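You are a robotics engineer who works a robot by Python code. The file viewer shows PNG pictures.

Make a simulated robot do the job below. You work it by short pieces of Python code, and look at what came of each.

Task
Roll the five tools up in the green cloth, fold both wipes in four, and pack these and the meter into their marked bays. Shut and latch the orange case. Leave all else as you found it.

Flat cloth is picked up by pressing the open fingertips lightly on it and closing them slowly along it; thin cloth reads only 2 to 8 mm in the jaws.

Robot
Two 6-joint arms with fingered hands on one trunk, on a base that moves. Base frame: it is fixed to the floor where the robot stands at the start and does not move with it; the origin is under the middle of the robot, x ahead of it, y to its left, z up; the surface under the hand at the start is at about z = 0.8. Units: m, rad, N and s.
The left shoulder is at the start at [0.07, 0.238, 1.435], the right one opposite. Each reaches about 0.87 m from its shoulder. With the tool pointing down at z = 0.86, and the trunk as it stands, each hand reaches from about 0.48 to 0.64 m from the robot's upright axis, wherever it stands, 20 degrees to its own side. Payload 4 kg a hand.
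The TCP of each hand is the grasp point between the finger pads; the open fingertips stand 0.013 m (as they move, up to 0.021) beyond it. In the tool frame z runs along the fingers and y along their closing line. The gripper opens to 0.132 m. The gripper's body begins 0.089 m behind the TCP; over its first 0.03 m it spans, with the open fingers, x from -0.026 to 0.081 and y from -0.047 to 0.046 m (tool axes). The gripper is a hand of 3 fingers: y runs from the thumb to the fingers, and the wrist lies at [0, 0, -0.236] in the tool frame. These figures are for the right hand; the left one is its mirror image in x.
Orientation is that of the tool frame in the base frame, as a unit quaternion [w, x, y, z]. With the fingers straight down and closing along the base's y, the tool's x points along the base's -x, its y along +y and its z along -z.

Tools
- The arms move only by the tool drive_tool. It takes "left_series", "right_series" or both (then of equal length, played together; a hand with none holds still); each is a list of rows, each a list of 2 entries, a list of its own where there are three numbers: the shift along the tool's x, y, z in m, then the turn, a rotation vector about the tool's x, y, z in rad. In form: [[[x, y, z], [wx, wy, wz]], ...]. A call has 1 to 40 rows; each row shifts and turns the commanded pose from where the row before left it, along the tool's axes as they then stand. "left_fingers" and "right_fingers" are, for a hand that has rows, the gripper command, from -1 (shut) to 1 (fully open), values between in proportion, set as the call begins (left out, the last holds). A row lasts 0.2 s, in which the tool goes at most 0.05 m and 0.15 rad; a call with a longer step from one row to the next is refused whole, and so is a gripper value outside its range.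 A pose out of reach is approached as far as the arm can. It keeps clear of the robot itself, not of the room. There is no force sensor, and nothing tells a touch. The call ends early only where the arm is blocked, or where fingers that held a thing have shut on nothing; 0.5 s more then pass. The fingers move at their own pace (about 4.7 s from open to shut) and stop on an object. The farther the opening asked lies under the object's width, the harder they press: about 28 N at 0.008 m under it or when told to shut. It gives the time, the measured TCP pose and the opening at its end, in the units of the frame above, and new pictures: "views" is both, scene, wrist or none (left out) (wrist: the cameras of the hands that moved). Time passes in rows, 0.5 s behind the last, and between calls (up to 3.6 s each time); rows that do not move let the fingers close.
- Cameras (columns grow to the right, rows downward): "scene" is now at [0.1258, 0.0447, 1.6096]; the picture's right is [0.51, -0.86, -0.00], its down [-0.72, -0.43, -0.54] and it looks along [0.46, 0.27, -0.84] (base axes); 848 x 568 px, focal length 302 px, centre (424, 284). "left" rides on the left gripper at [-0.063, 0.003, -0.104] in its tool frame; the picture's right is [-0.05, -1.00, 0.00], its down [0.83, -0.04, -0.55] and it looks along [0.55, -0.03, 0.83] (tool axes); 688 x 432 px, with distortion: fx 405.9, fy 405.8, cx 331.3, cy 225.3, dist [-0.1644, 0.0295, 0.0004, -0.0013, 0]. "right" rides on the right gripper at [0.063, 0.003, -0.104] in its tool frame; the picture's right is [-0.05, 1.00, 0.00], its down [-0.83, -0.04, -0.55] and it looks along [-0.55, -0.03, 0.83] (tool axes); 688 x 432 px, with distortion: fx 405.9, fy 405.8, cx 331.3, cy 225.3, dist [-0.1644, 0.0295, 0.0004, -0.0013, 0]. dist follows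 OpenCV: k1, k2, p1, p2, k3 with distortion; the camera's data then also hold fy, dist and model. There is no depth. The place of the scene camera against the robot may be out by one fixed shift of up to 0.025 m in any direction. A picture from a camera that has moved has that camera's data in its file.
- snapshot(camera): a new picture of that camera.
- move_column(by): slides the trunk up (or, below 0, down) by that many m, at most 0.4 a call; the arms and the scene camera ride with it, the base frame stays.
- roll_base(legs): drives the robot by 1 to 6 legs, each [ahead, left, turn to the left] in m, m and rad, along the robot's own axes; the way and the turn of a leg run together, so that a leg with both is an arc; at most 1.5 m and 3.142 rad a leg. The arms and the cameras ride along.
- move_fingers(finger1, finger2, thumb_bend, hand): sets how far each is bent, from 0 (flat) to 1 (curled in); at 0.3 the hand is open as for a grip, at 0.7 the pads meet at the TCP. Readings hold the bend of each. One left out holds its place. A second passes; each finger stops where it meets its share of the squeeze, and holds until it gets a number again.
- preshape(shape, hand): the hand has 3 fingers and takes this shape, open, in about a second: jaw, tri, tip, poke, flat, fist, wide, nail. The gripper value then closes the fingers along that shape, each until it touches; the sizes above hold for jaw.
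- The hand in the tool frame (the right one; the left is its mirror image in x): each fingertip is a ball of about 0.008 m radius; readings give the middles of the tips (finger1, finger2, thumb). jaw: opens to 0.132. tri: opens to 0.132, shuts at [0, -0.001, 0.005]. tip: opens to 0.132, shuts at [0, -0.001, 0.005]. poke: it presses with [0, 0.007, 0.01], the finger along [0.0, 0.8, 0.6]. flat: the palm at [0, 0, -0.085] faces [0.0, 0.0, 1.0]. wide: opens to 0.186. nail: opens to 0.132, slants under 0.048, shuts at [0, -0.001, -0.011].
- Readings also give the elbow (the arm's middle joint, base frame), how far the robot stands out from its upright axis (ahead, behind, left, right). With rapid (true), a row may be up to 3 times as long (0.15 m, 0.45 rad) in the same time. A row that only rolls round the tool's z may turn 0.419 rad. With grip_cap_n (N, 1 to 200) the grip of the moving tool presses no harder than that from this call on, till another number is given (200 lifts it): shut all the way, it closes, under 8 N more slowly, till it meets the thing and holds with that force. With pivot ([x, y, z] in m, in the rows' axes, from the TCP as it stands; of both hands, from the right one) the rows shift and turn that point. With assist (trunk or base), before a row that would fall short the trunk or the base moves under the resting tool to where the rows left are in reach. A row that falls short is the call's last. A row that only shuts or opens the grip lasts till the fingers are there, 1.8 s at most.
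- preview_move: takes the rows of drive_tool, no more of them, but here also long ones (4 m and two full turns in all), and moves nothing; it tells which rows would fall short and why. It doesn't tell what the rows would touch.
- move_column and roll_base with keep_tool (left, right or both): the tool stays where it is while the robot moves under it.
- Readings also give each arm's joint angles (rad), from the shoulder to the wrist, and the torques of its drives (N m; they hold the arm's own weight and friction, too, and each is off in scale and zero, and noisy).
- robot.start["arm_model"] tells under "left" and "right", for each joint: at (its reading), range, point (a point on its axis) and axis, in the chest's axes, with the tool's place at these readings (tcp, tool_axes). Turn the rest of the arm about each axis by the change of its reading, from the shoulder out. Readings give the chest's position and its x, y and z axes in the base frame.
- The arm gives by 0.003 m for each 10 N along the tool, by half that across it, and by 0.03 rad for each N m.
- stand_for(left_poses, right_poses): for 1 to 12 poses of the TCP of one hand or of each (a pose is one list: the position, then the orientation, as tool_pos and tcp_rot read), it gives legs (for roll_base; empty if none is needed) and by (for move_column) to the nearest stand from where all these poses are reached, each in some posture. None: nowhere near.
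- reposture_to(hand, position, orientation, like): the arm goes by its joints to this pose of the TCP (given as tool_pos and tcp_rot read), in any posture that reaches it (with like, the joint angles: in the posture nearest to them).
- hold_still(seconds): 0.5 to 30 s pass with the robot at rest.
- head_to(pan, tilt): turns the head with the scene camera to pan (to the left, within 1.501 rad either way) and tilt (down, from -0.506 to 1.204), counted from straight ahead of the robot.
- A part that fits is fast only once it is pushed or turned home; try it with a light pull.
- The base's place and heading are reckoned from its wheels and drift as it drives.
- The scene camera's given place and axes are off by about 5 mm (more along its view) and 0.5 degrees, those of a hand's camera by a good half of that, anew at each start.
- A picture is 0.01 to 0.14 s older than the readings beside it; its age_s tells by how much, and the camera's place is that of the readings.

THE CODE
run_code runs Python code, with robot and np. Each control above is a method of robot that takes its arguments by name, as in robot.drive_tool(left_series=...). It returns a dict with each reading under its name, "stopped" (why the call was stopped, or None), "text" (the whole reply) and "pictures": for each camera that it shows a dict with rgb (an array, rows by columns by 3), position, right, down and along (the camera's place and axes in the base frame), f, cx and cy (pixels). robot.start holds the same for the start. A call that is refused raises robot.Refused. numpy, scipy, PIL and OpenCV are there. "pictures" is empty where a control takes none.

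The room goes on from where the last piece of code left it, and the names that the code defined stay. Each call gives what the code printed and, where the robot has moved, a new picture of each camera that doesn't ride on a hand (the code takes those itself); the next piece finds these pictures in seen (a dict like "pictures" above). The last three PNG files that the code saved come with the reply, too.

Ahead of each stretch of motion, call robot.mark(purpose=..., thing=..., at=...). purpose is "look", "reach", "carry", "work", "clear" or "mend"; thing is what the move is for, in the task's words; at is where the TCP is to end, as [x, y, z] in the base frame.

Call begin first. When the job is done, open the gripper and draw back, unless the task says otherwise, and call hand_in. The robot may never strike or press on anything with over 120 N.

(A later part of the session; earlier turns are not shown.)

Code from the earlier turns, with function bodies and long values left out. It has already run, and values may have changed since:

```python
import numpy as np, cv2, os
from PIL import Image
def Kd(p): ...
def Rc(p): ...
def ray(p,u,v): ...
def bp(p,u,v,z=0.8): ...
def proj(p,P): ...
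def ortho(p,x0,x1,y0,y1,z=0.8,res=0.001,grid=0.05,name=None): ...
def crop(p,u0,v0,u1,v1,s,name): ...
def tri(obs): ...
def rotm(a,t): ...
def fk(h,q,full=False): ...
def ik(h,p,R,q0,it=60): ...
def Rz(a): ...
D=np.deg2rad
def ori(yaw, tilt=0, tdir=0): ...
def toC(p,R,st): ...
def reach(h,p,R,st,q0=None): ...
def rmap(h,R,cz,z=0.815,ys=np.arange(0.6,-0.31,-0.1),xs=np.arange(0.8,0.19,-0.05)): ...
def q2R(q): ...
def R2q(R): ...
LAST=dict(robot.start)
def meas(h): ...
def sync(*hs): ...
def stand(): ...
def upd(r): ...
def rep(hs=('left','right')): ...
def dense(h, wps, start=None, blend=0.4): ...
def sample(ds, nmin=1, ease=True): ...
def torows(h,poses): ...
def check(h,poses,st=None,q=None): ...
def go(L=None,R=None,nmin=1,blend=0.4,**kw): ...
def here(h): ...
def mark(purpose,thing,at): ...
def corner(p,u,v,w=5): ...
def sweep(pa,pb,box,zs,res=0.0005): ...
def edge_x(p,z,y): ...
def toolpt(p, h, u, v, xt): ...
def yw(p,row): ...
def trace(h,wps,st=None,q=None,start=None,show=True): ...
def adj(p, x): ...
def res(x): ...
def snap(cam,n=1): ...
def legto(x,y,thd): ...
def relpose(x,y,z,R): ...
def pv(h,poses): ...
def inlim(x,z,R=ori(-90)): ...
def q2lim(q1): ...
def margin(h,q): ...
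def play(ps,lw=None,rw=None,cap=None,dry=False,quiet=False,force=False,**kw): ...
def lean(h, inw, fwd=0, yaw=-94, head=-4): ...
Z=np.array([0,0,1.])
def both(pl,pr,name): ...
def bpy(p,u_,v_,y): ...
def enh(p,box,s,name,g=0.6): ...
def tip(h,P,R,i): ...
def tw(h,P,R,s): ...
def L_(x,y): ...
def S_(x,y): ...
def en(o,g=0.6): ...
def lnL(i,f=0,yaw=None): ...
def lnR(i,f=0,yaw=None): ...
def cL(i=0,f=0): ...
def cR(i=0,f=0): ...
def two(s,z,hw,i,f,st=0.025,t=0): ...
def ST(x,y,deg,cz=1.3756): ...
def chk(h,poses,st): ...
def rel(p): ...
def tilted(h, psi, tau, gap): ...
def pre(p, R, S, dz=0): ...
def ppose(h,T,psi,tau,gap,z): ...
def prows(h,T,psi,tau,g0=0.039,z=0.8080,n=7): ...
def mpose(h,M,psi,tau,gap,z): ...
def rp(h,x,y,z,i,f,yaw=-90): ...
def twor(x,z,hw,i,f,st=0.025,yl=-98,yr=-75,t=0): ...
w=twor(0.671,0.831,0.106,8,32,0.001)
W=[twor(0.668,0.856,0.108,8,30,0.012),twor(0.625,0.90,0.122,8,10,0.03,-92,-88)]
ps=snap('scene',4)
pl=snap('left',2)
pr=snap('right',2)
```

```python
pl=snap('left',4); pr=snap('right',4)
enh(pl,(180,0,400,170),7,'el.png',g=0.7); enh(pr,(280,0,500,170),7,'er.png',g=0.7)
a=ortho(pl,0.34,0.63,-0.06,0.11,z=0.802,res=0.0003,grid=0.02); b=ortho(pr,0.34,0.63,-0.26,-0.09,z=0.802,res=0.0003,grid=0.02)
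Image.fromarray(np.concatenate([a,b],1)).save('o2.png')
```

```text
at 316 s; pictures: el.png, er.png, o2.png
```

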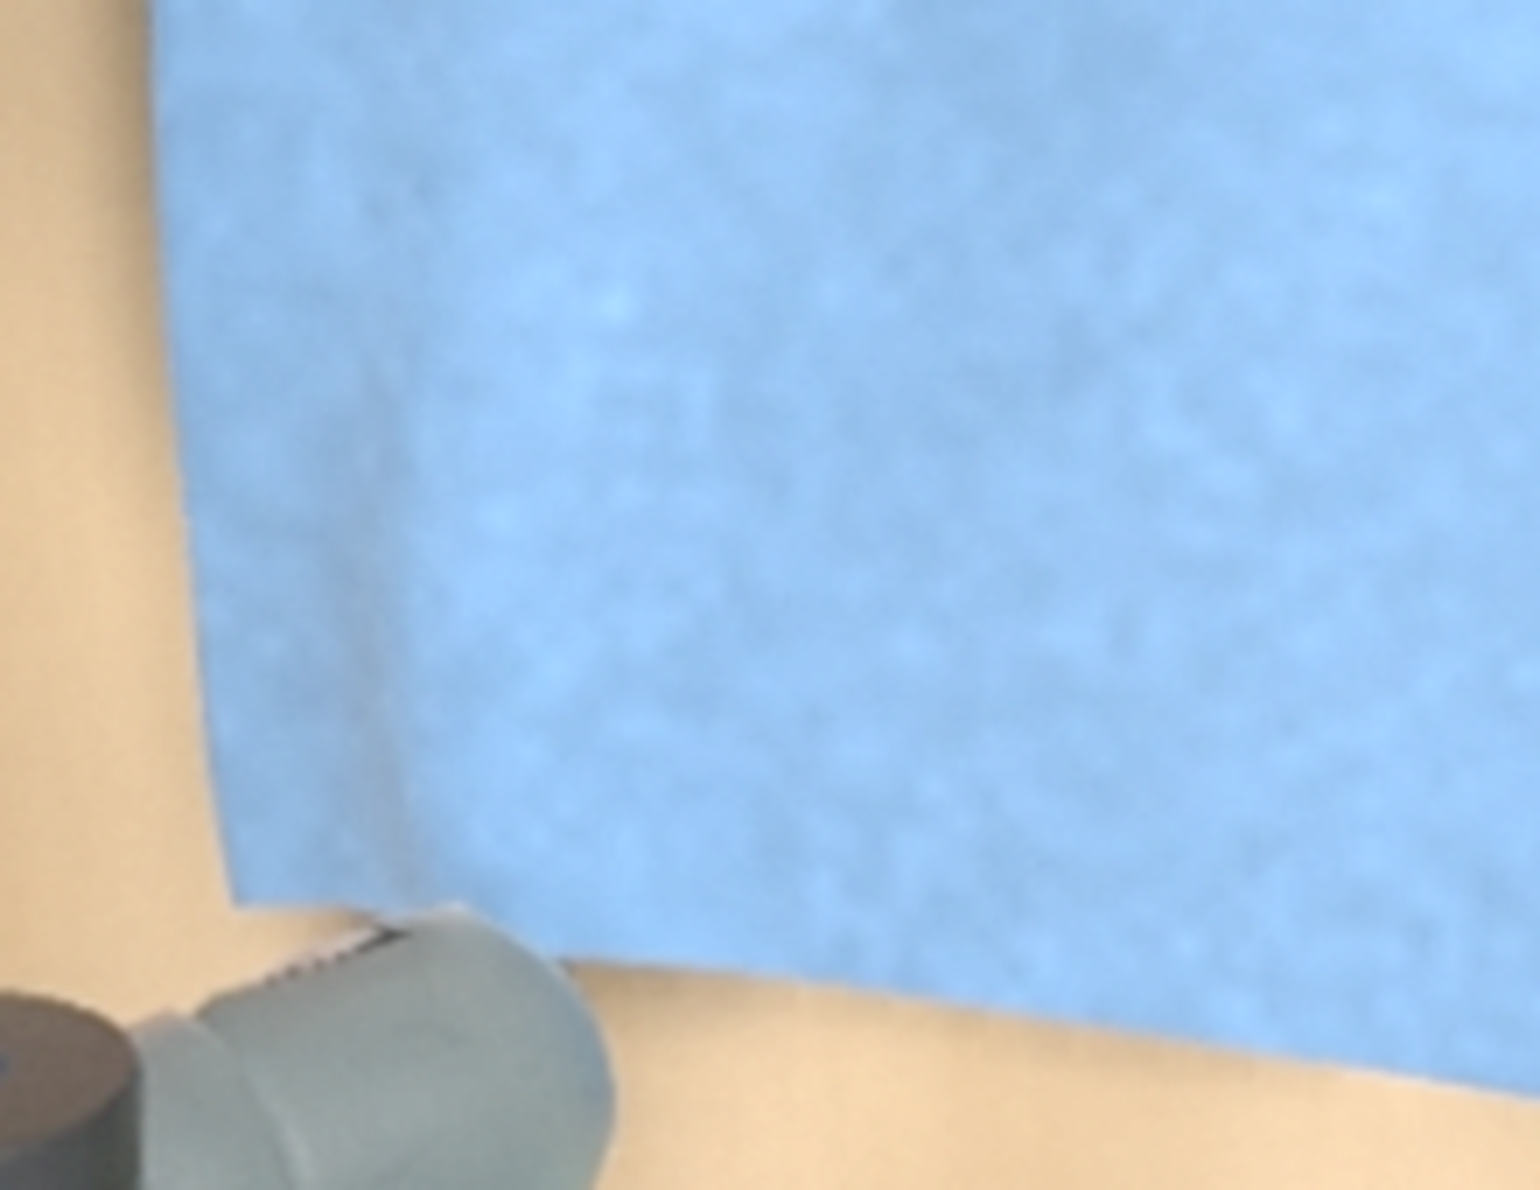

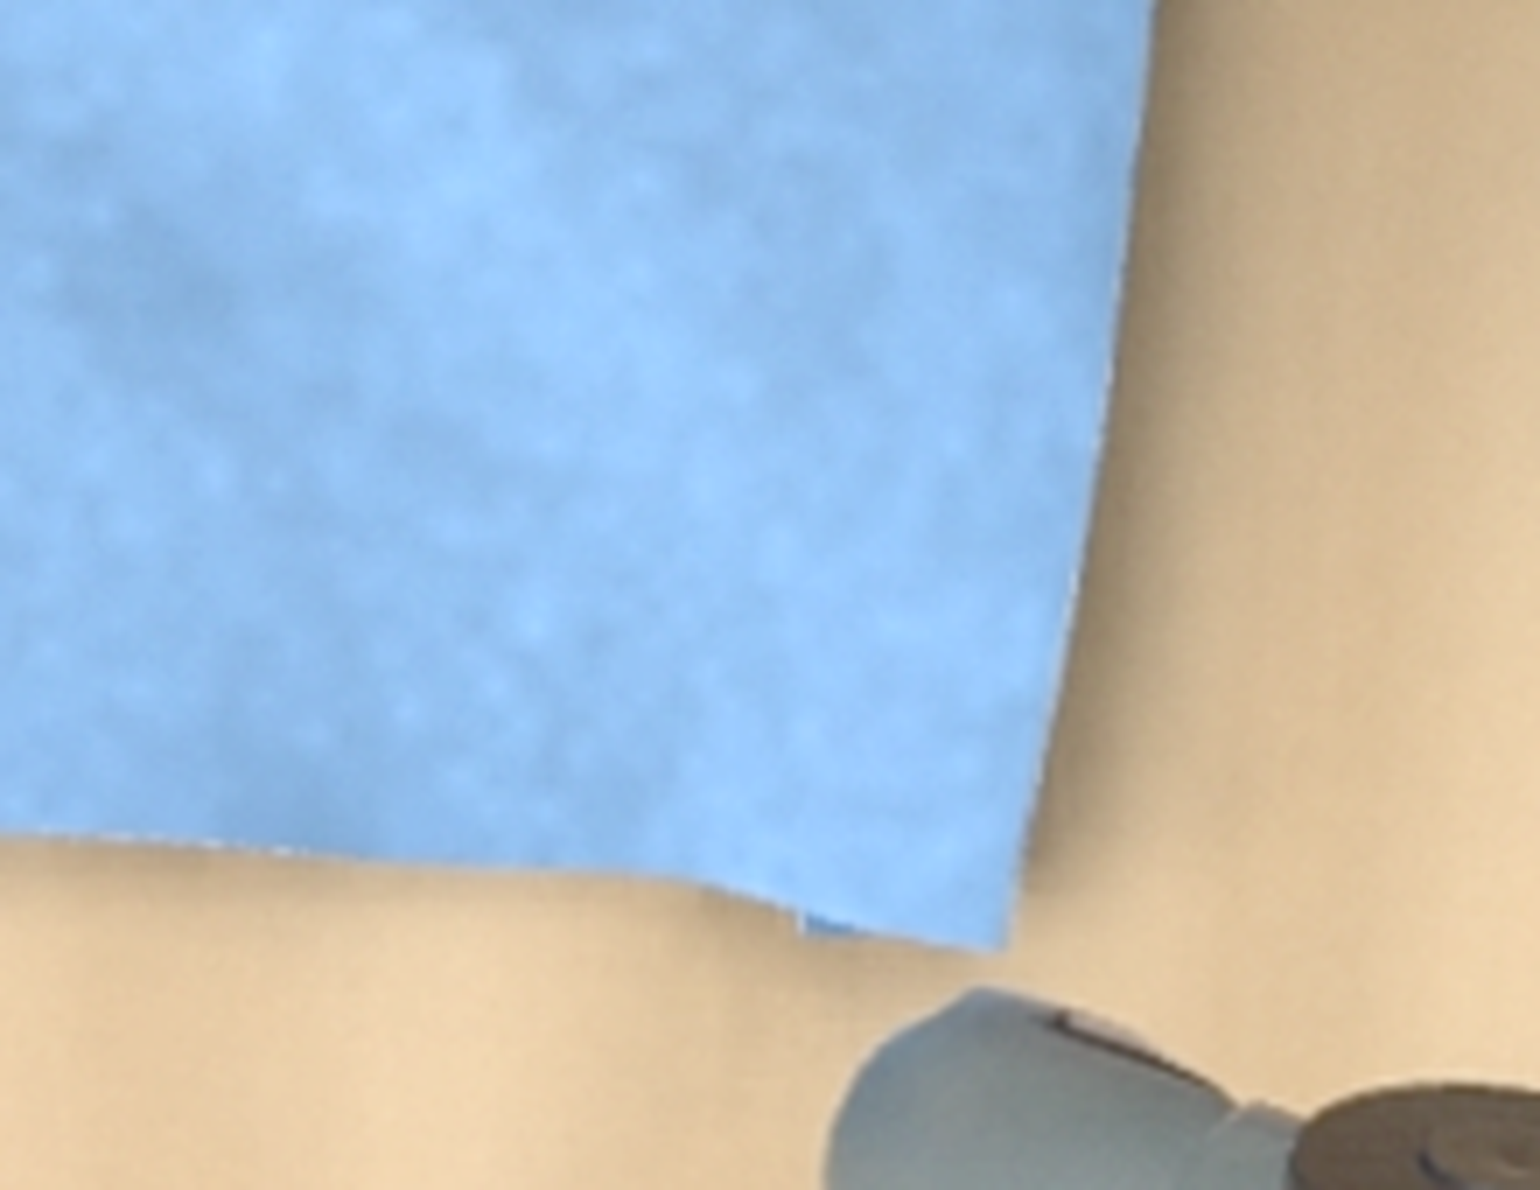

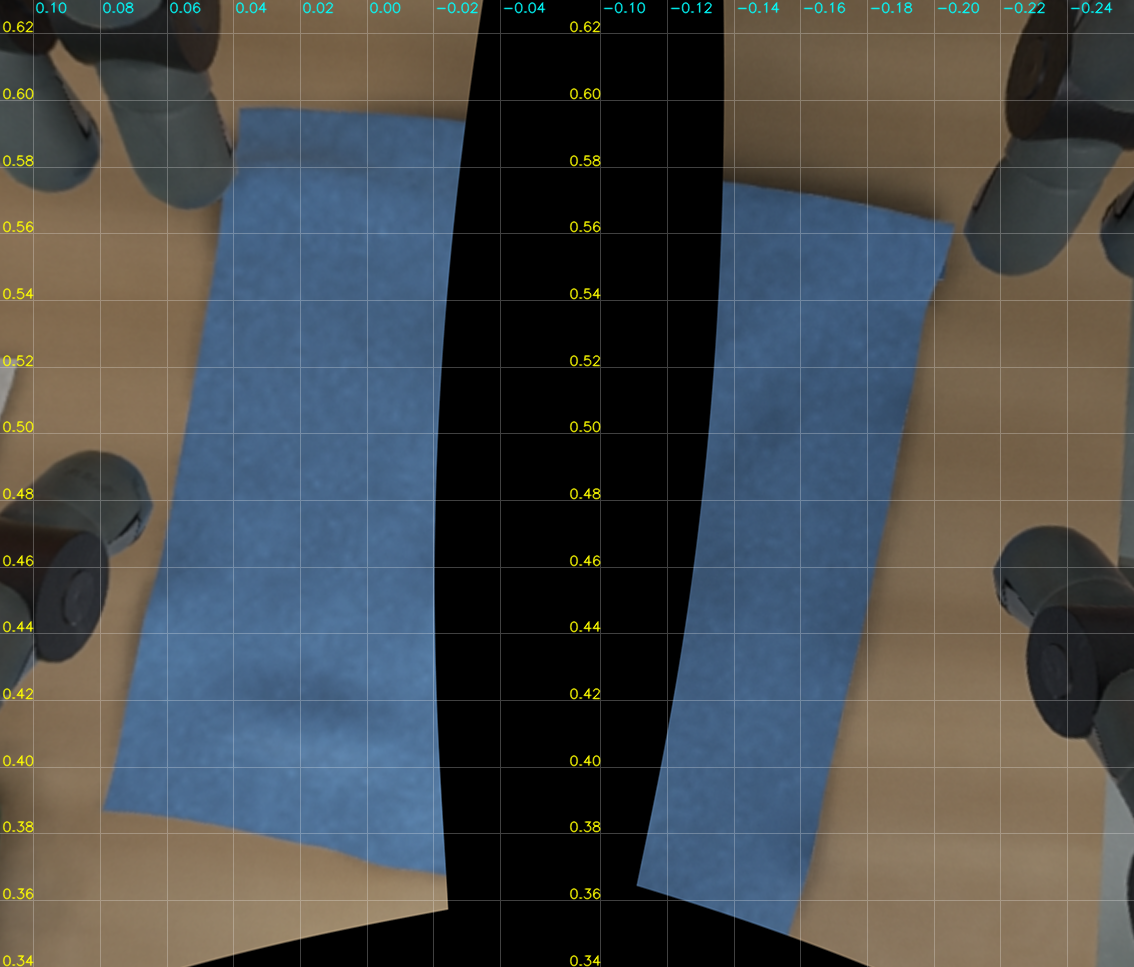

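```python
mark('reach','blue wipe',[0.5045,0.034,0.8126])
r=upd(robot.roll_base(legs=[legto(-0.090,0.033,-9.7)])); sync(); print(r['stopped'],LAST['robot x, y, heading'])
HD=-10.5
u=np.array([np.cos(D(HD)),np.sin(D(HD)),0]); v=np.array([-u[1],u[0],0])
A=np.array([0.5045,0.034,0]); B=np.array([0.471,-0.162,0])
Lw=[(A+Z*0.865+v*0.004,cL(3),0.03)]; Rw=[(B+Z*0.865-v*0.004,cR(3),0.03)]
if go(L=Lw,R=Rw,dry=True):
    go(L=Lw,R=Rw,lw=0.04,rw=0.04)
    pl=snap('left',3); pr=snap('right',3)
    a=ortho(pl,0.32,0.63,-0.04,0.12,z=0.802,res=0.0003,grid=0.02); b=ortho(pr,0.32,0.63,-0.25,-0.09,z=0.802,res=0.0003,grid=0.02)
    Image.fromarray(np.concatenate([a,b],1)).save('o2.png')
```

```text
None [-0.0909, 0.0351, -0.169]
left 3 rows; margin, ik err, q (np.float64(0.038), np.float64(0.0), array([ 0.61, -0.23,  0.  ,  0.92, -0.13, -1.54,  0.12]))
right 3 rows; margin, ik err, q (np.float64(0.032), np.float64(0.0), array([ 0.61, -0.23,  0.  ,  0.92, -0.14, -1.54,  0.15]))
every row is in reach
left fingertips at the last pose, as now bent (base frame): [[0.53, 0.019, 0.862], [0.534, 0.043, 0.86], [0.476, 0.042, 0.862]]
right fingertips at the last pose, as now bent (base frame): [[0.499, -0.16, 0.861], [0.494, -0.184, 0.86], [0.441, -0.162, 0.861]]
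t 318.3 stopped None base [-0.0911, 0.0349, -0.169] cz 1.3754
left [0.5044 0.036  0.8657] err mm [-0.8 -1.9  0.7] rot [ 0.1 -0.2  0.1] w 0.04 bend [0.58, 0.58, 0.58] 
   tips [[-0.0125, 0.0278, 0.0051], [0.0114, 0.028, 0.0047], [0.0005, -0.0294, 0.0047]] 
   q [0.607, -0.236, 0.0, 0.939, -0.145, -1.548, 0.122] tq [11.19, -4.91, -0.8, 5.99, 0.09, 0.16, 0.02]
right [ 0.4693 -0.1675  0.8651] err mm [-1.  -1.6  0.1] rot [-0.1 -0.2 -0.1] w 0.04 bend [0.58, 0.58, 0.58] 
   tips [[0.0123, 0.0287, 0.0052], [-0.0117, 0.0281, 0.0058], [0.0009, -0.029, 0.0041]] 
   q [0.599, -0.232, 0.0, 0.951, -0.141, -1.548, 0.15] tq [23.32, -2.43, 0.04, 5.04, 0.05, 0.11, 0.03]
at 318 s; pictures: scene, o2.png
```

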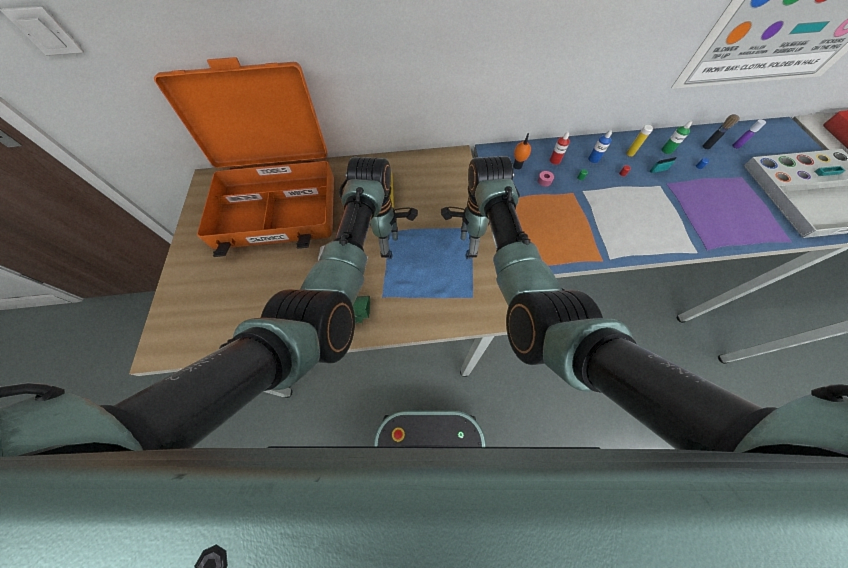

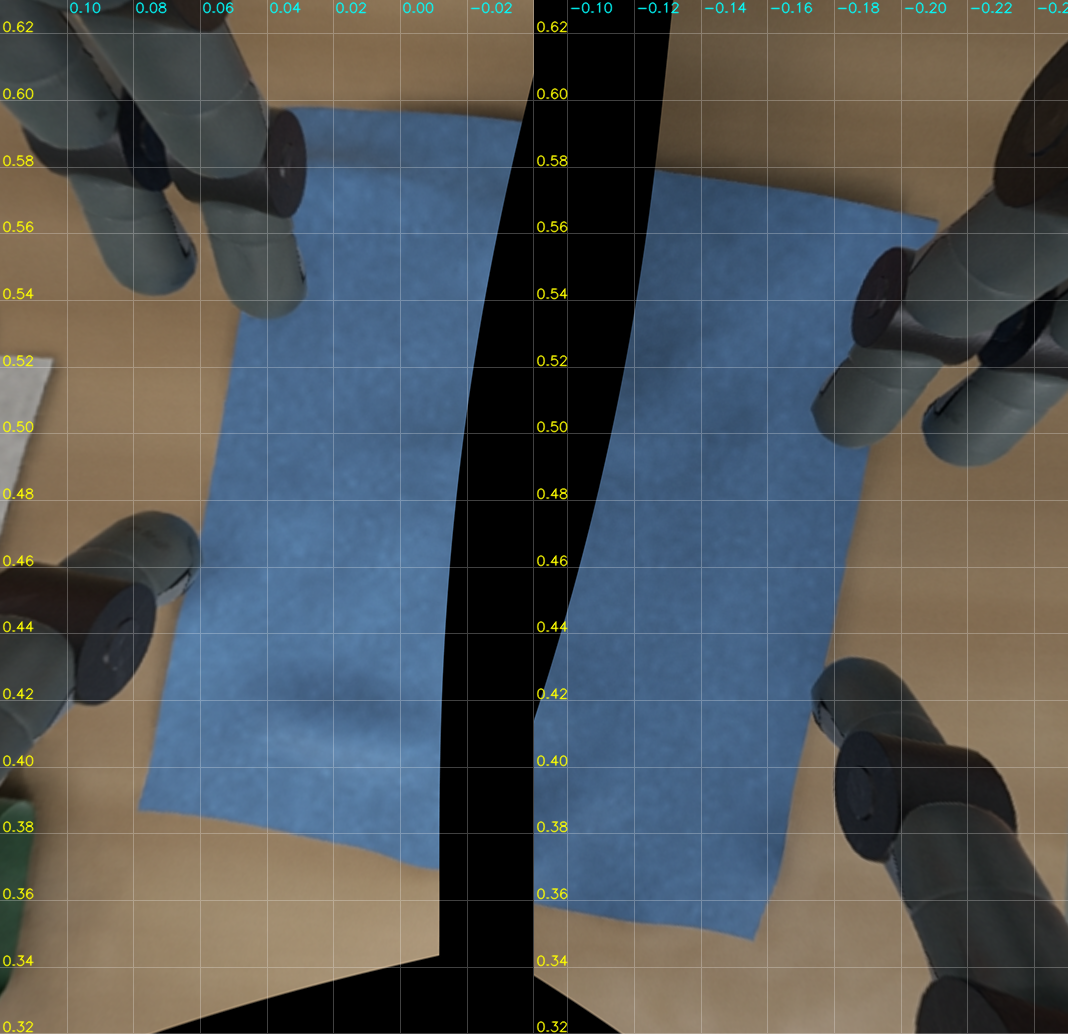

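```python
A=np.array([0.4995,0.032,0]); B=np.array([0.4685,-0.162,0])
HD=-9.5; u=np.array([np.cos(D(HD)),np.sin(D(HD)),0]); v=np.array([-u[1],u[0],0])
go(L=[(A+Z*0.825,cL(0),0.025),(A+Z*0.8126,cL(0),0.006)],R=[(B+Z*0.825,cR(0),0.025),(B+Z*0.8126,cR(0),0.006)],quiet=True)
play({'left':[(A+Z*0.8126,cL(0))]*8,'right':[(B+Z*0.8126,cR(0))]*8},lw=0,rw=0,cap=22)
C0=(A+B)/2; hw0=np.linalg.norm(A-B)/2
mark('work','blue wipe',C0+v*hw0-u*0.10+Z*0.825)
W=[two(0.002,0.84,hw0,4,0,0.015),two(0.012,0.885,hw0,8,0),two(0.03,0.935,hw0,10,0)]
go(L=[w[0] for w in W],R=[w[1] for w in W])
pl=snap('left',2); pr=snap('right',2); both(pl,pr,'both.png')
ps=snap('scene',3); enh(ps,(350,180,510,310),7,'e.png',g=0.8)
```

```text
t 323.9 stopped None base [-0.0911, 0.0349, -0.169] cz 1.3754
left [0.4998 0.0291 0.8153] err mm [ 0.3 -2.9  2.7] rot [-0.2  0.  -0.3] w 0.0 bend [0.71, 0.71, 0.7] 
   tips [[-0.0115, 0.0057, 0.0063], [0.0119, 0.0053, 0.0047], [0.0, -0.0051, 0.0035]] 
   q [0.674, -0.243, 0.0, 0.656, -0.192, -1.346, 0.192] tq [9.37, -3.0, -1.0, 4.35, -0.19, -0.13, -0.02]
right [ 0.4683 -0.1625  0.8147] err mm [-0.2 -0.5  2.1] rot [ 0.2 -0.   0. ] w 0.0 bend [0.71, 0.71, 0.7] 
   tips [[0.0116, 0.0038, 0.0065], [-0.0121, 0.0048, 0.0053], [0.0, -0.0075, 0.005]] 
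   q [0.674, -0.236, 0.0, 0.658, -0.185, -1.346, 0.19] tq [20.05, -1.03, 0.03, 3.83, -0.17, -0.1, -0.07]
t 325.8 stopped None base [-0.0911, 0.0349, -0.169] cz 1.3754
left [0.5285 0.0253 0.9363] err mm [-1.3 -1.6  1.3] rot [ 0.1  0.1 -0.3] w 0.0 bend [0.71, 0.71, 0.7] 
   tips [[-0.0123, 0.0043, 0.0053], [0.0119, 0.0053, 0.0047], [0.0, -0.0051, 0.0035]] 
   q [0.702, -0.197, 0.0, 1.007, 0.021, -1.695, 0.126] tq [11.73, -2.38, -0.81, 6.09, -0.25, 0.18, 0.0]
right [ 0.4962 -0.1684  0.9359] err mm [-1.2 -1.6  0.9] rot [-0.  -0.3  0.3] w 0.0 bend [0.72, 0.71, 0.7] 
   tips [[0.0127, 0.0026, 0.0058], [-0.0121, 0.0048, 0.0053], [0.0, -0.0075, 0.005]] 
   q [0.695, -0.188, 0.0, 1.018, 0.028, -1.695, 0.119] tq [23.36, -0.34, -0.05, 5.53, -0.14, -0.12, -0.06]
at 327 s; pictures: scene, both.png, e.png
```

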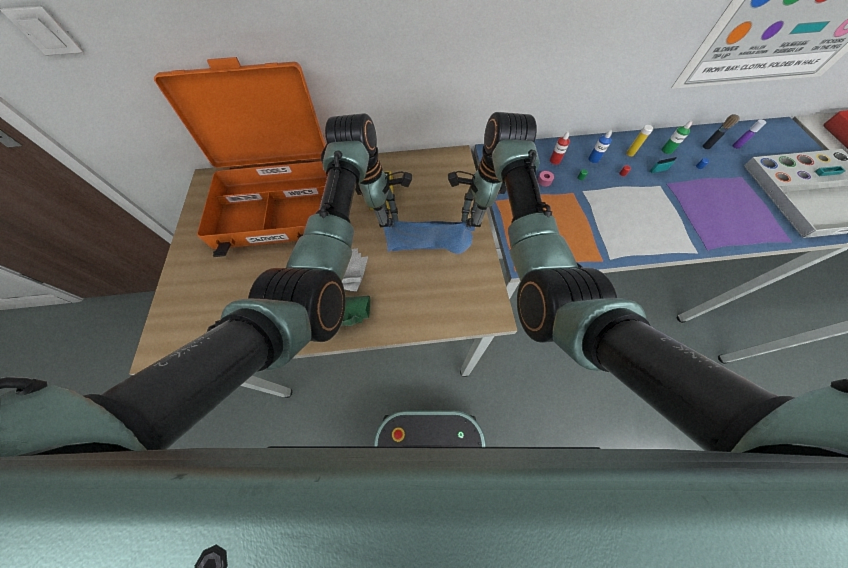

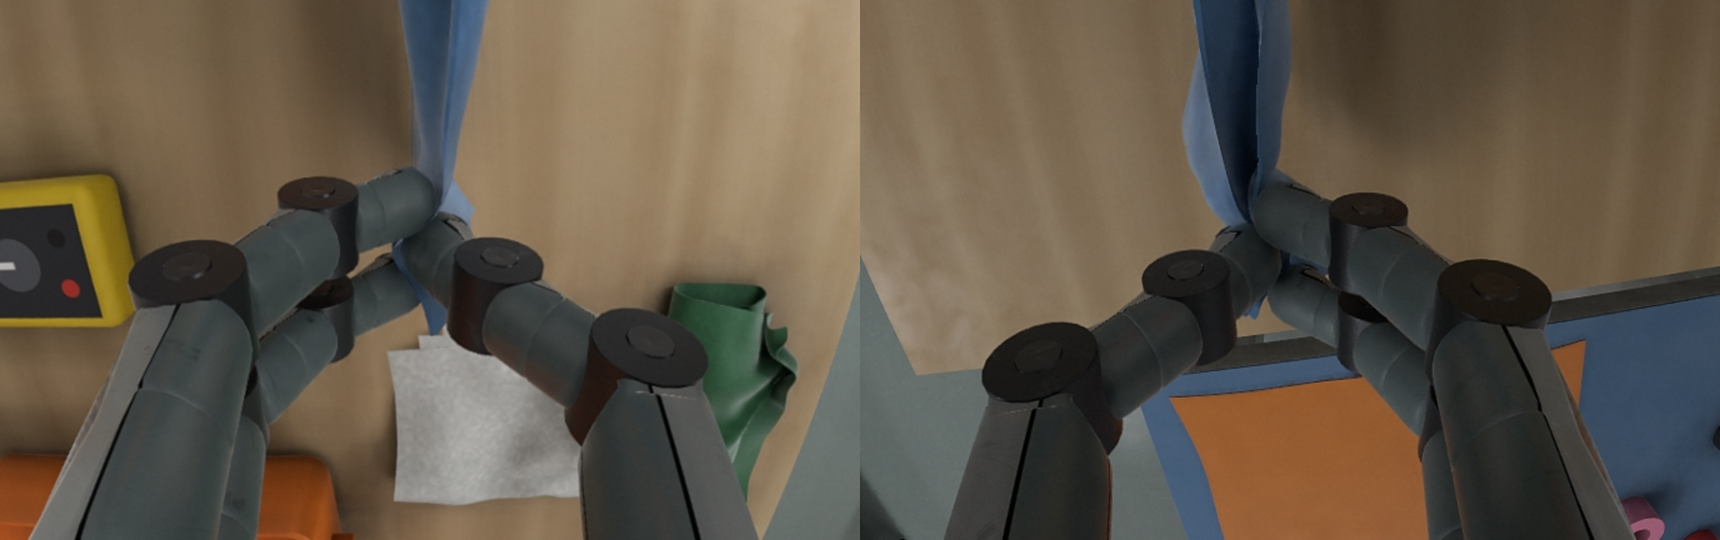

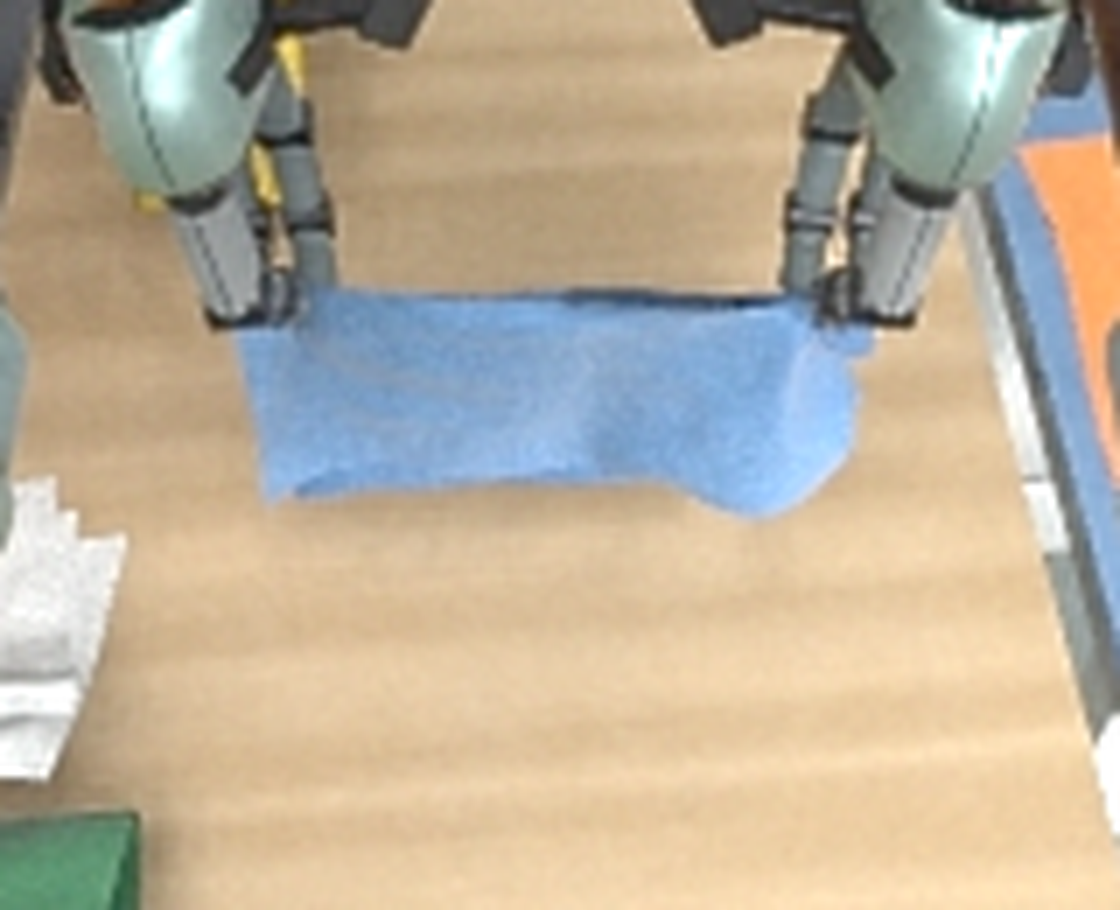

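```python
W=[two(0.012,0.915,hw0,16,5,0.018),two(-0.035,0.884,hw0,23,16,0.018),two(-0.08,0.848,hw0,25,28,0.02),two(-0.108,0.825,hw0,23,36,0.015)]
Lw=[w[0] for w in W]; Rw=[w[1] for w in W]
if go(L=Lw,R=Rw,dry=True):
    go(L=Lw,R=Rw)
    pl=snap('left',2); pr=snap('right',2); both(pl,pr,'both.png')
    ps=snap('scene',4); ortho(ps,0.32,0.54,-0.24,0.12,z=0.803,res=0.00025,grid=0.02,name='o.png')
```

```text
left 11 rows; margin, ik err, q (np.float64(0.027), np.float64(0.0), array([-0.21, -0.15,  0.  ,  1.69,  0.38, -0.92, -0.35]))
right 11 rows; margin, ik err, q (np.float64(0.019), np.float64(0.0), array([-0.2 , -0.15,  0.  ,  1.68,  0.37, -0.93, -0.35]))
every row is in reach
left fingertips at the last pose, as now bent (base frame): [[0.394, 0.035, 0.828], [0.404, 0.056, 0.821], [0.391, 0.047, 0.82]]
right fingertips at the last pose, as now bent (base frame): [[0.365, -0.132, 0.826], [0.368, -0.156, 0.821], [0.356, -0.143, 0.818]]
t 330.0 stopped None base [-0.0911, 0.0349, -0.169] cz 1.3754
left [0.3924 0.0486 0.8258] err mm [-1.3 -1.1  0.8] rot [0.2 0.  0.1] w 0.0 bend [0.72, 0.71, 0.7] 
   tips [[-0.0121, 0.0028, 0.0057], [0.0119, 0.0053, 0.0047], [0.0, -0.0051, 0.0035]] 
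   q [-0.206, -0.159, 0.0, 1.691, 0.365, -0.93, -0.347] tq [3.64, -3.53, -0.88, 6.84, 0.15, 0.58, 0.03]
right [ 0.3596 -0.1455  0.8251] err mm [-1.7 -1.4  0.1] rot [ 0.   0.  -0.2] w 0.0 bend [0.72, 0.71, 0.7] 
   tips [[0.0114, 0.0019, 0.0052], [-0.0121, 0.0048, 0.0053], [-0.0004, -0.007, 0.0036]] 
   q [-0.208, -0.145, 0.0, 1.691, 0.379, -0.929, -0.344] tq [7.94, -1.11, -0.18, 5.34, 0.1, 0.37, 0.04]
at 330 s; pictures: scene, both.png, o.png
```

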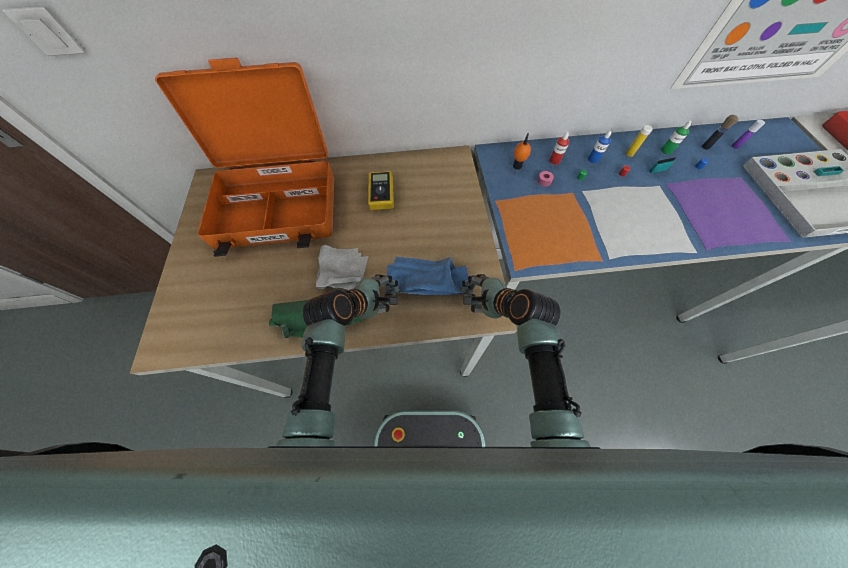

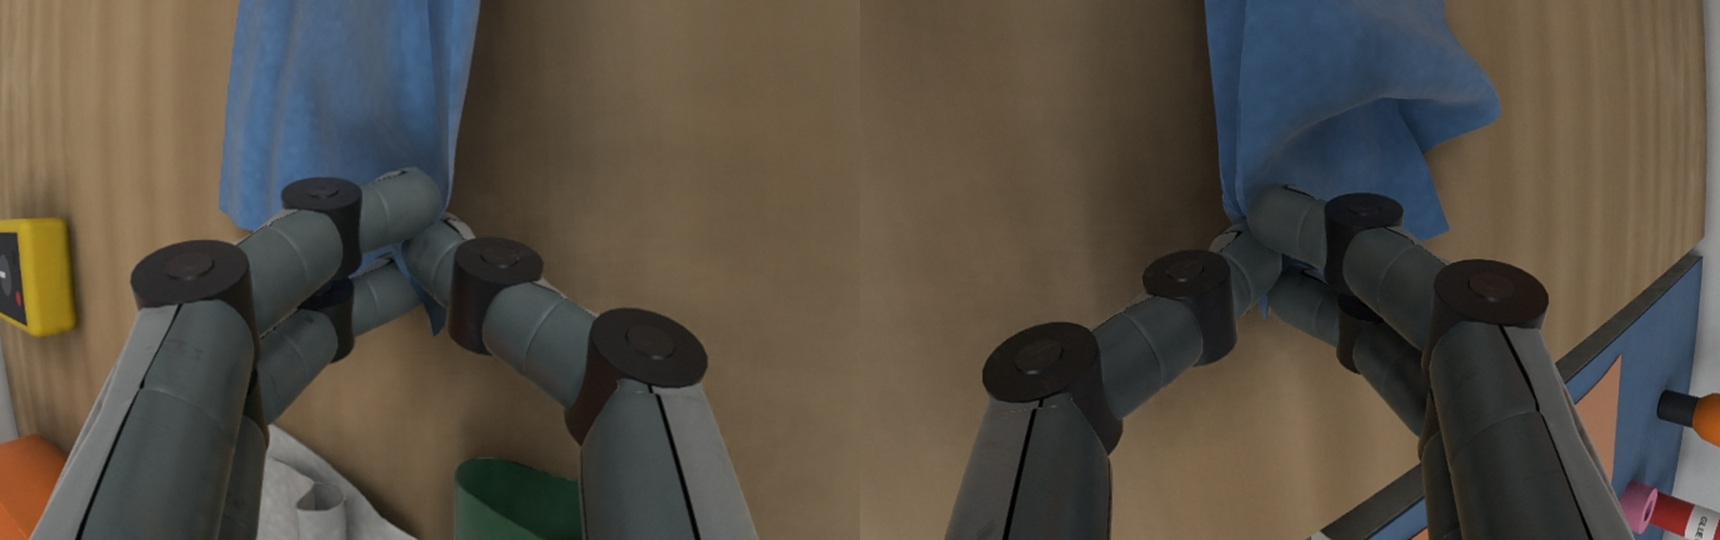

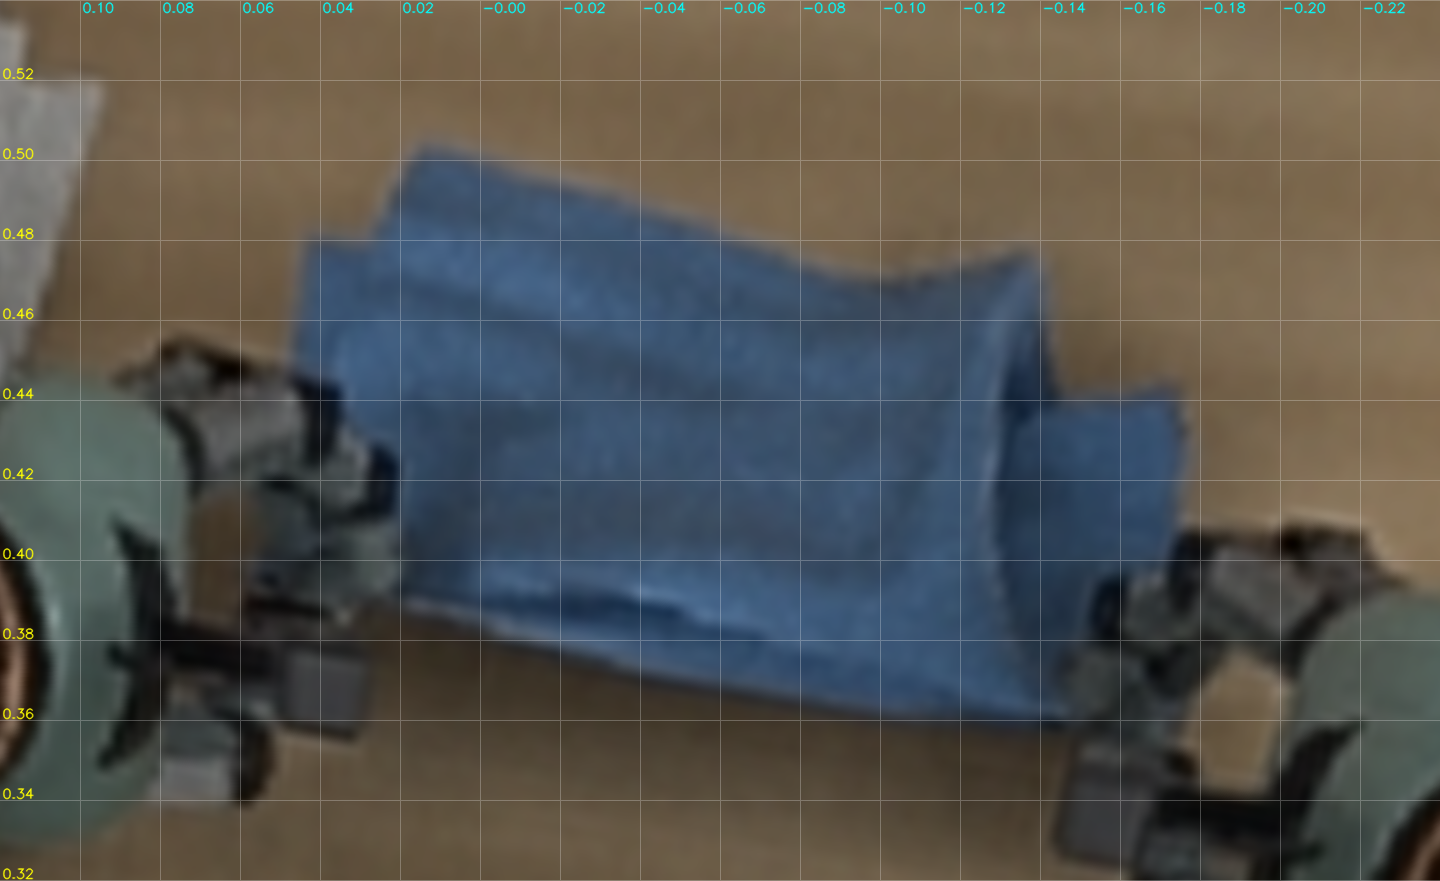

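```python
pr=snap('right',4); pl=snap('left',4)
enh(pr,(260,0,560,260),4.5,'er.png',g=0.6); enh(pl,(150,0,420,280),4,'el.png',g=0.6)
enh(ps,(378,245,488,305),12,'e.png',g=0.7)
```

```text
at 330 s; pictures: er.png, el.png, e.png
```

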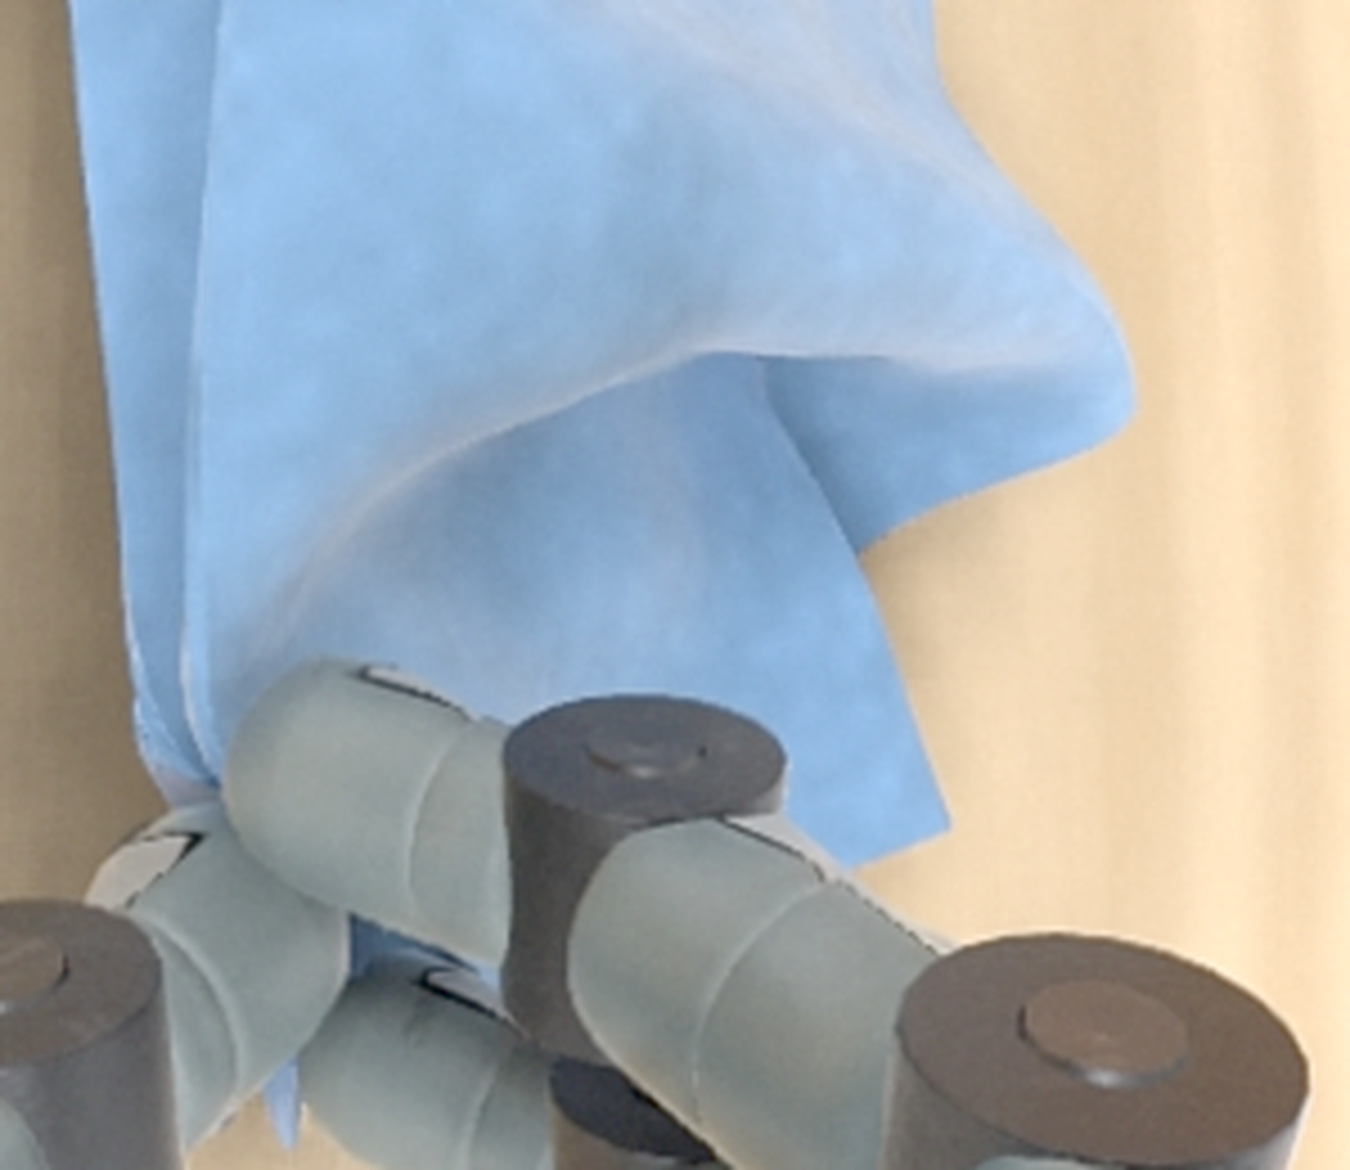

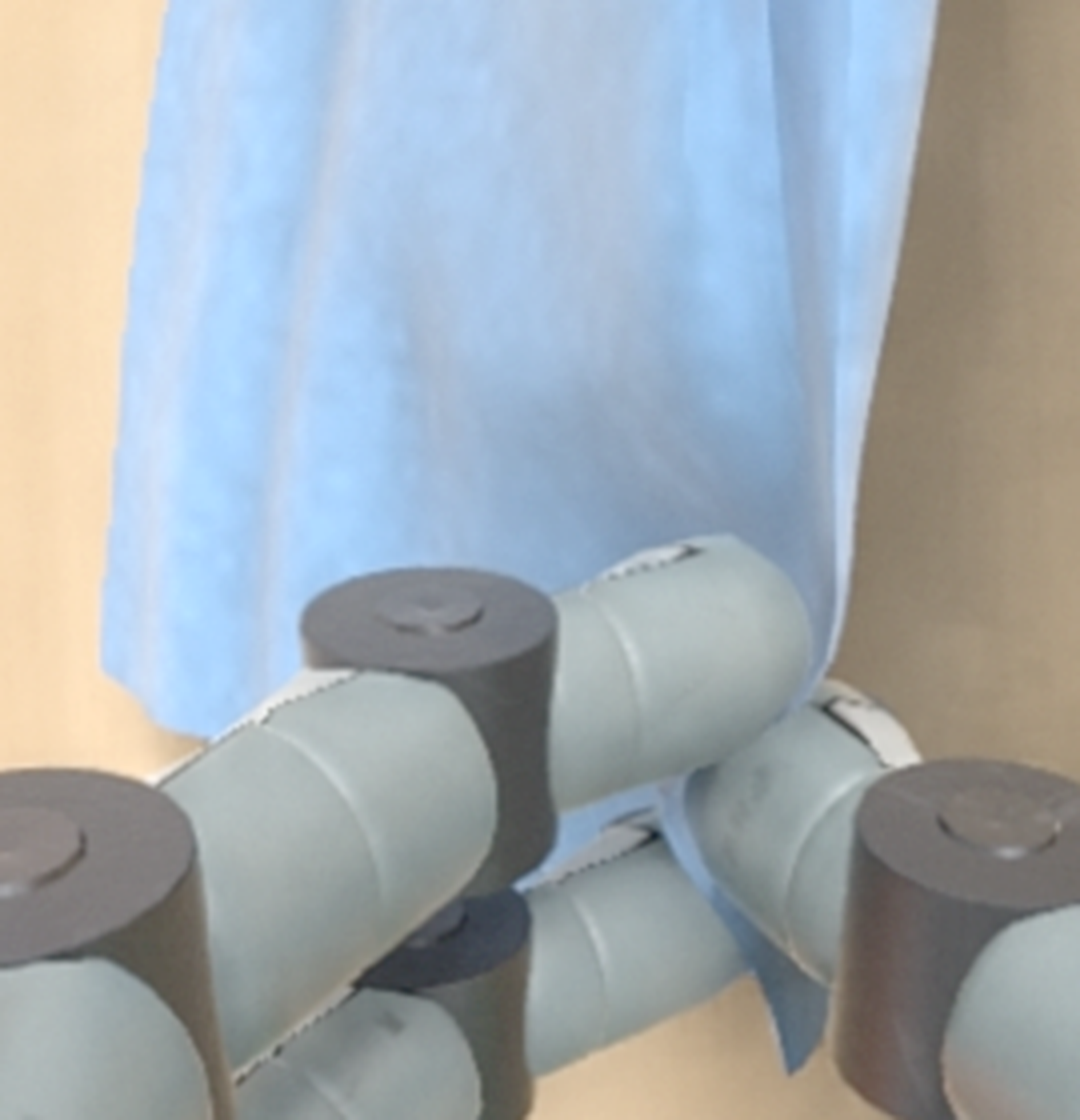

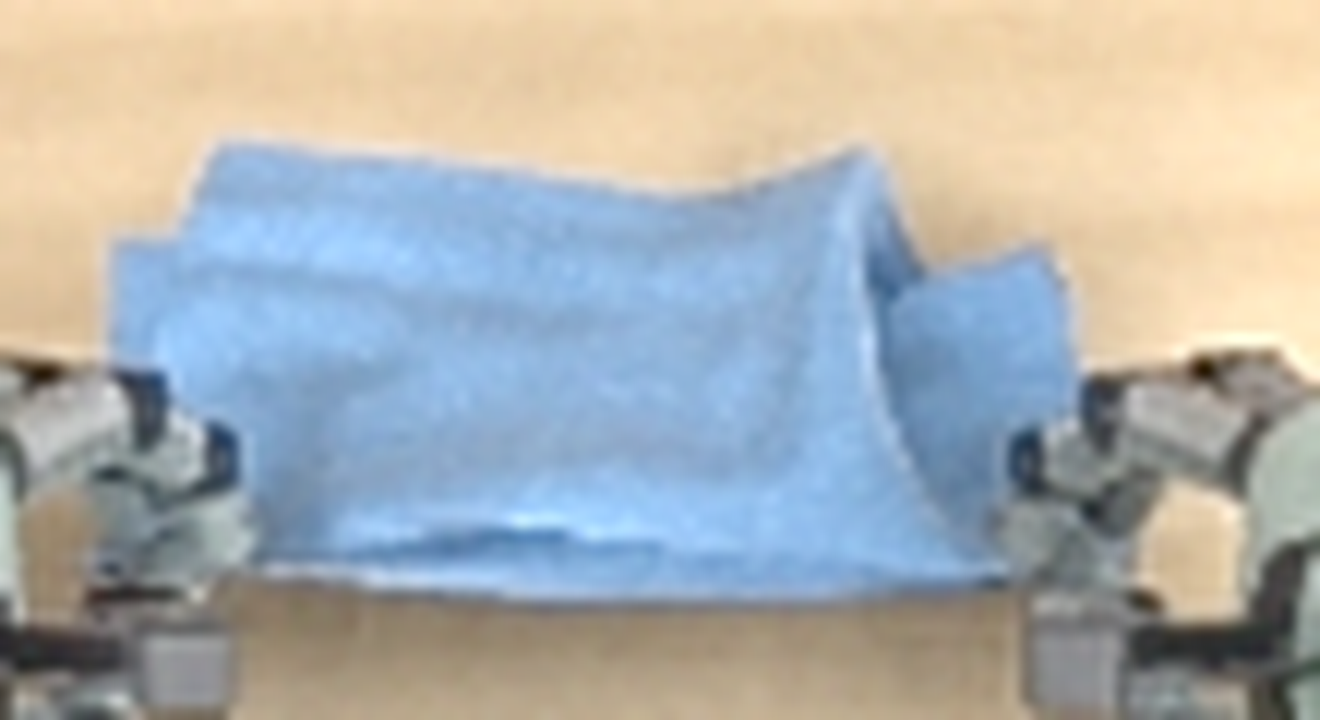

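```python
print(relpose(0,0,0,np.eye(3))[0],C0, (Rz(-stand()[2])@(C0-[stand()[0],stand()[1],0])))
mark('mend','blue wipe',C0+v*hw0+u*0.05+Z*0.825)
W=[two(-0.075,0.862,hw0,25,28,0.025),two(-0.01,0.925,hw0,17,14,0.03),two(0.07,0.945,hw0,6,18,0.03),two(0.155,0.94,hw0+0.001,0,33,0.03)]
W2=[two(0.14,0.918,hw0,0,29,0.018),two(0.10,0.885,hw0,0,22,0.018),two(0.065,0.85,hw0,1,16,0.018),two(0.045,0.825,hw0,1,13,0.015)]
go(L=[w[0] for w in W+W2],R=[w[1] for w in W+W2],dry=True)
```

```text
[-0.0907  0.0318  0.    ] [ 0.484 -0.065  0.   ] [0.58279395 0.0012417  0.        ]
left 21 rows; margin, ik err, q (np.float64(-0.005), np.float64(0.0002), array([ 0.63, -0.23,  0.  ,  0.74, -0.22, -1.16,  0.18]))
right 21 rows; margin, ik err, q (np.float64(-0.012), np.float64(0.0002), array([ 0.63, -0.24,  0.  ,  0.73, -0.22, -1.16,  0.18]))
left hand would fall short: row 5, 6, 7, 8, 9, 10, 11, 12, 13, 14, 15, 16, 17, 18, 19, 20, 21 (row 5: the arm would meet the robot's body; short by 0.026 m and 0.087 rad; another posture of the arm reaches the last pose; with assist the robot looks for a place from which the rows are in reach)
right hand would fall short: row 5, 6, 7, 8, 9, 10, 11, 12, 13, 14, 15, 16, 17, 18, 19, 20, 21 (row 5: the arm would meet the robot's body; short by 0.009 m and 0.035 rad; another posture of the arm reaches the last pose; with assist the robot looks for a place from which the rows are in reach)
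left fing
at 330 s; pictures: scene
```

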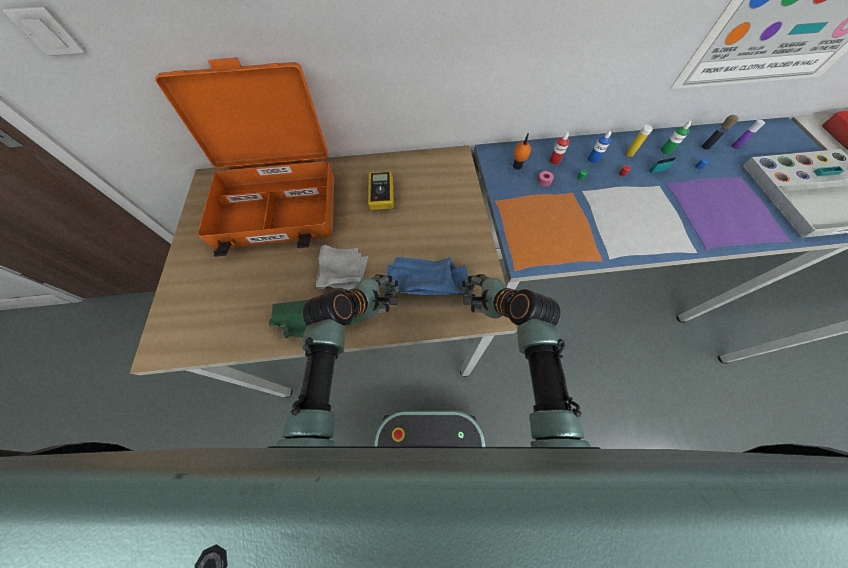

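```python
W=[two(-0.075,0.862,hw0,26,28,0.025),two(-0.01,0.925,hw0,24,16,0.03),two(0.08,0.945,hw0,12,18,0.03),two(0.155,0.942,hw0+0.001,0,30,0.03)]
W2=[two(0.14,0.918,hw0,0,27,0.018),two(0.10,0.885,hw0,0,20,0.018),two(0.065,0.85,hw0,1,15,0.018),two(0.045,0.825,hw0,1,13,0.015)]
if go(L=[w[0] for w in W+W2],R=[w[1] for w in W+W2],dry=True):
    go(L=[w[0] for w in W],R=[w[1] for w in W])
    pl=snap('left',2); pr=snap('right',2); both(pl,pr,'both.png')
    ps=snap('scene',4); enh(ps,(360,150,500,250),9,'e.png',g=0.8)
```

```text
left 21 rows; margin, ik err, q (np.float64(0.033), np.float64(0.0002), array([ 0.63, -0.23,  0.  ,  0.74, -0.22, -1.16,  0.18]))
right 21 rows; margin, ik err, q (np.float64(0.028), np.float64(0.0002), array([ 0.63, -0.24,  0.  ,  0.73, -0.22, -1.16,  0.18]))
every row is in reach
left fingertips at the last pose, as now bent (base frame): [[0.546, 0.011, 0.822], [0.552, 0.034, 0.822], [0.54, 0.024, 0.821]]
right fingertips at the last pose, as now bent (base frame): [[0.516, -0.159, 0.821], [0.515, -0.183, 0.822], [0.505, -0.169, 0.82]]
t 332.8 stopped None base [-0.091, 0.0349, -0.169] cz 1.3754
left [0.653  0.0038 0.9431] err mm [-0.3 -3.5  1.1] rot [ 0.1 -0.  -0.1] w 0.0 bend [0.71, 0.71, 0.7] 
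   tips [[-0.0118, 0.0041, 0.0065], [0.0119, 0.0053, 0.0047], [0.0, -0.0051, 0.0035]] 
   q [0.768, -0.257, 0.0, 0.808, -0.283, -1.072, 0.195] tq [11.97, -2.41, -0.83, 7.12, -0.6, 0.59, 0.0]
right [ 0.6212 -0.1889  0.9433] err mm [ 0.7 -0.4  1.3] rot [ 0.1 -0.2  0.1] w 0.0 bend [0.72, 0.71, 0.7] 
   tips [[0.0114, 0.0019, 0.0052], [-0.0121, 0.0048, 0.0053], [-0.0004, -0.007, 0.0036]] 
   q [0.761, -0.248, 0.0, 0.82, -0.272, -1.073, 0.188] tq [24.66, -0.92, 0.16, 5.87, -0.5, 0.37, 0.0]
at 334 s; pictures: scene, both.png, e.png
```

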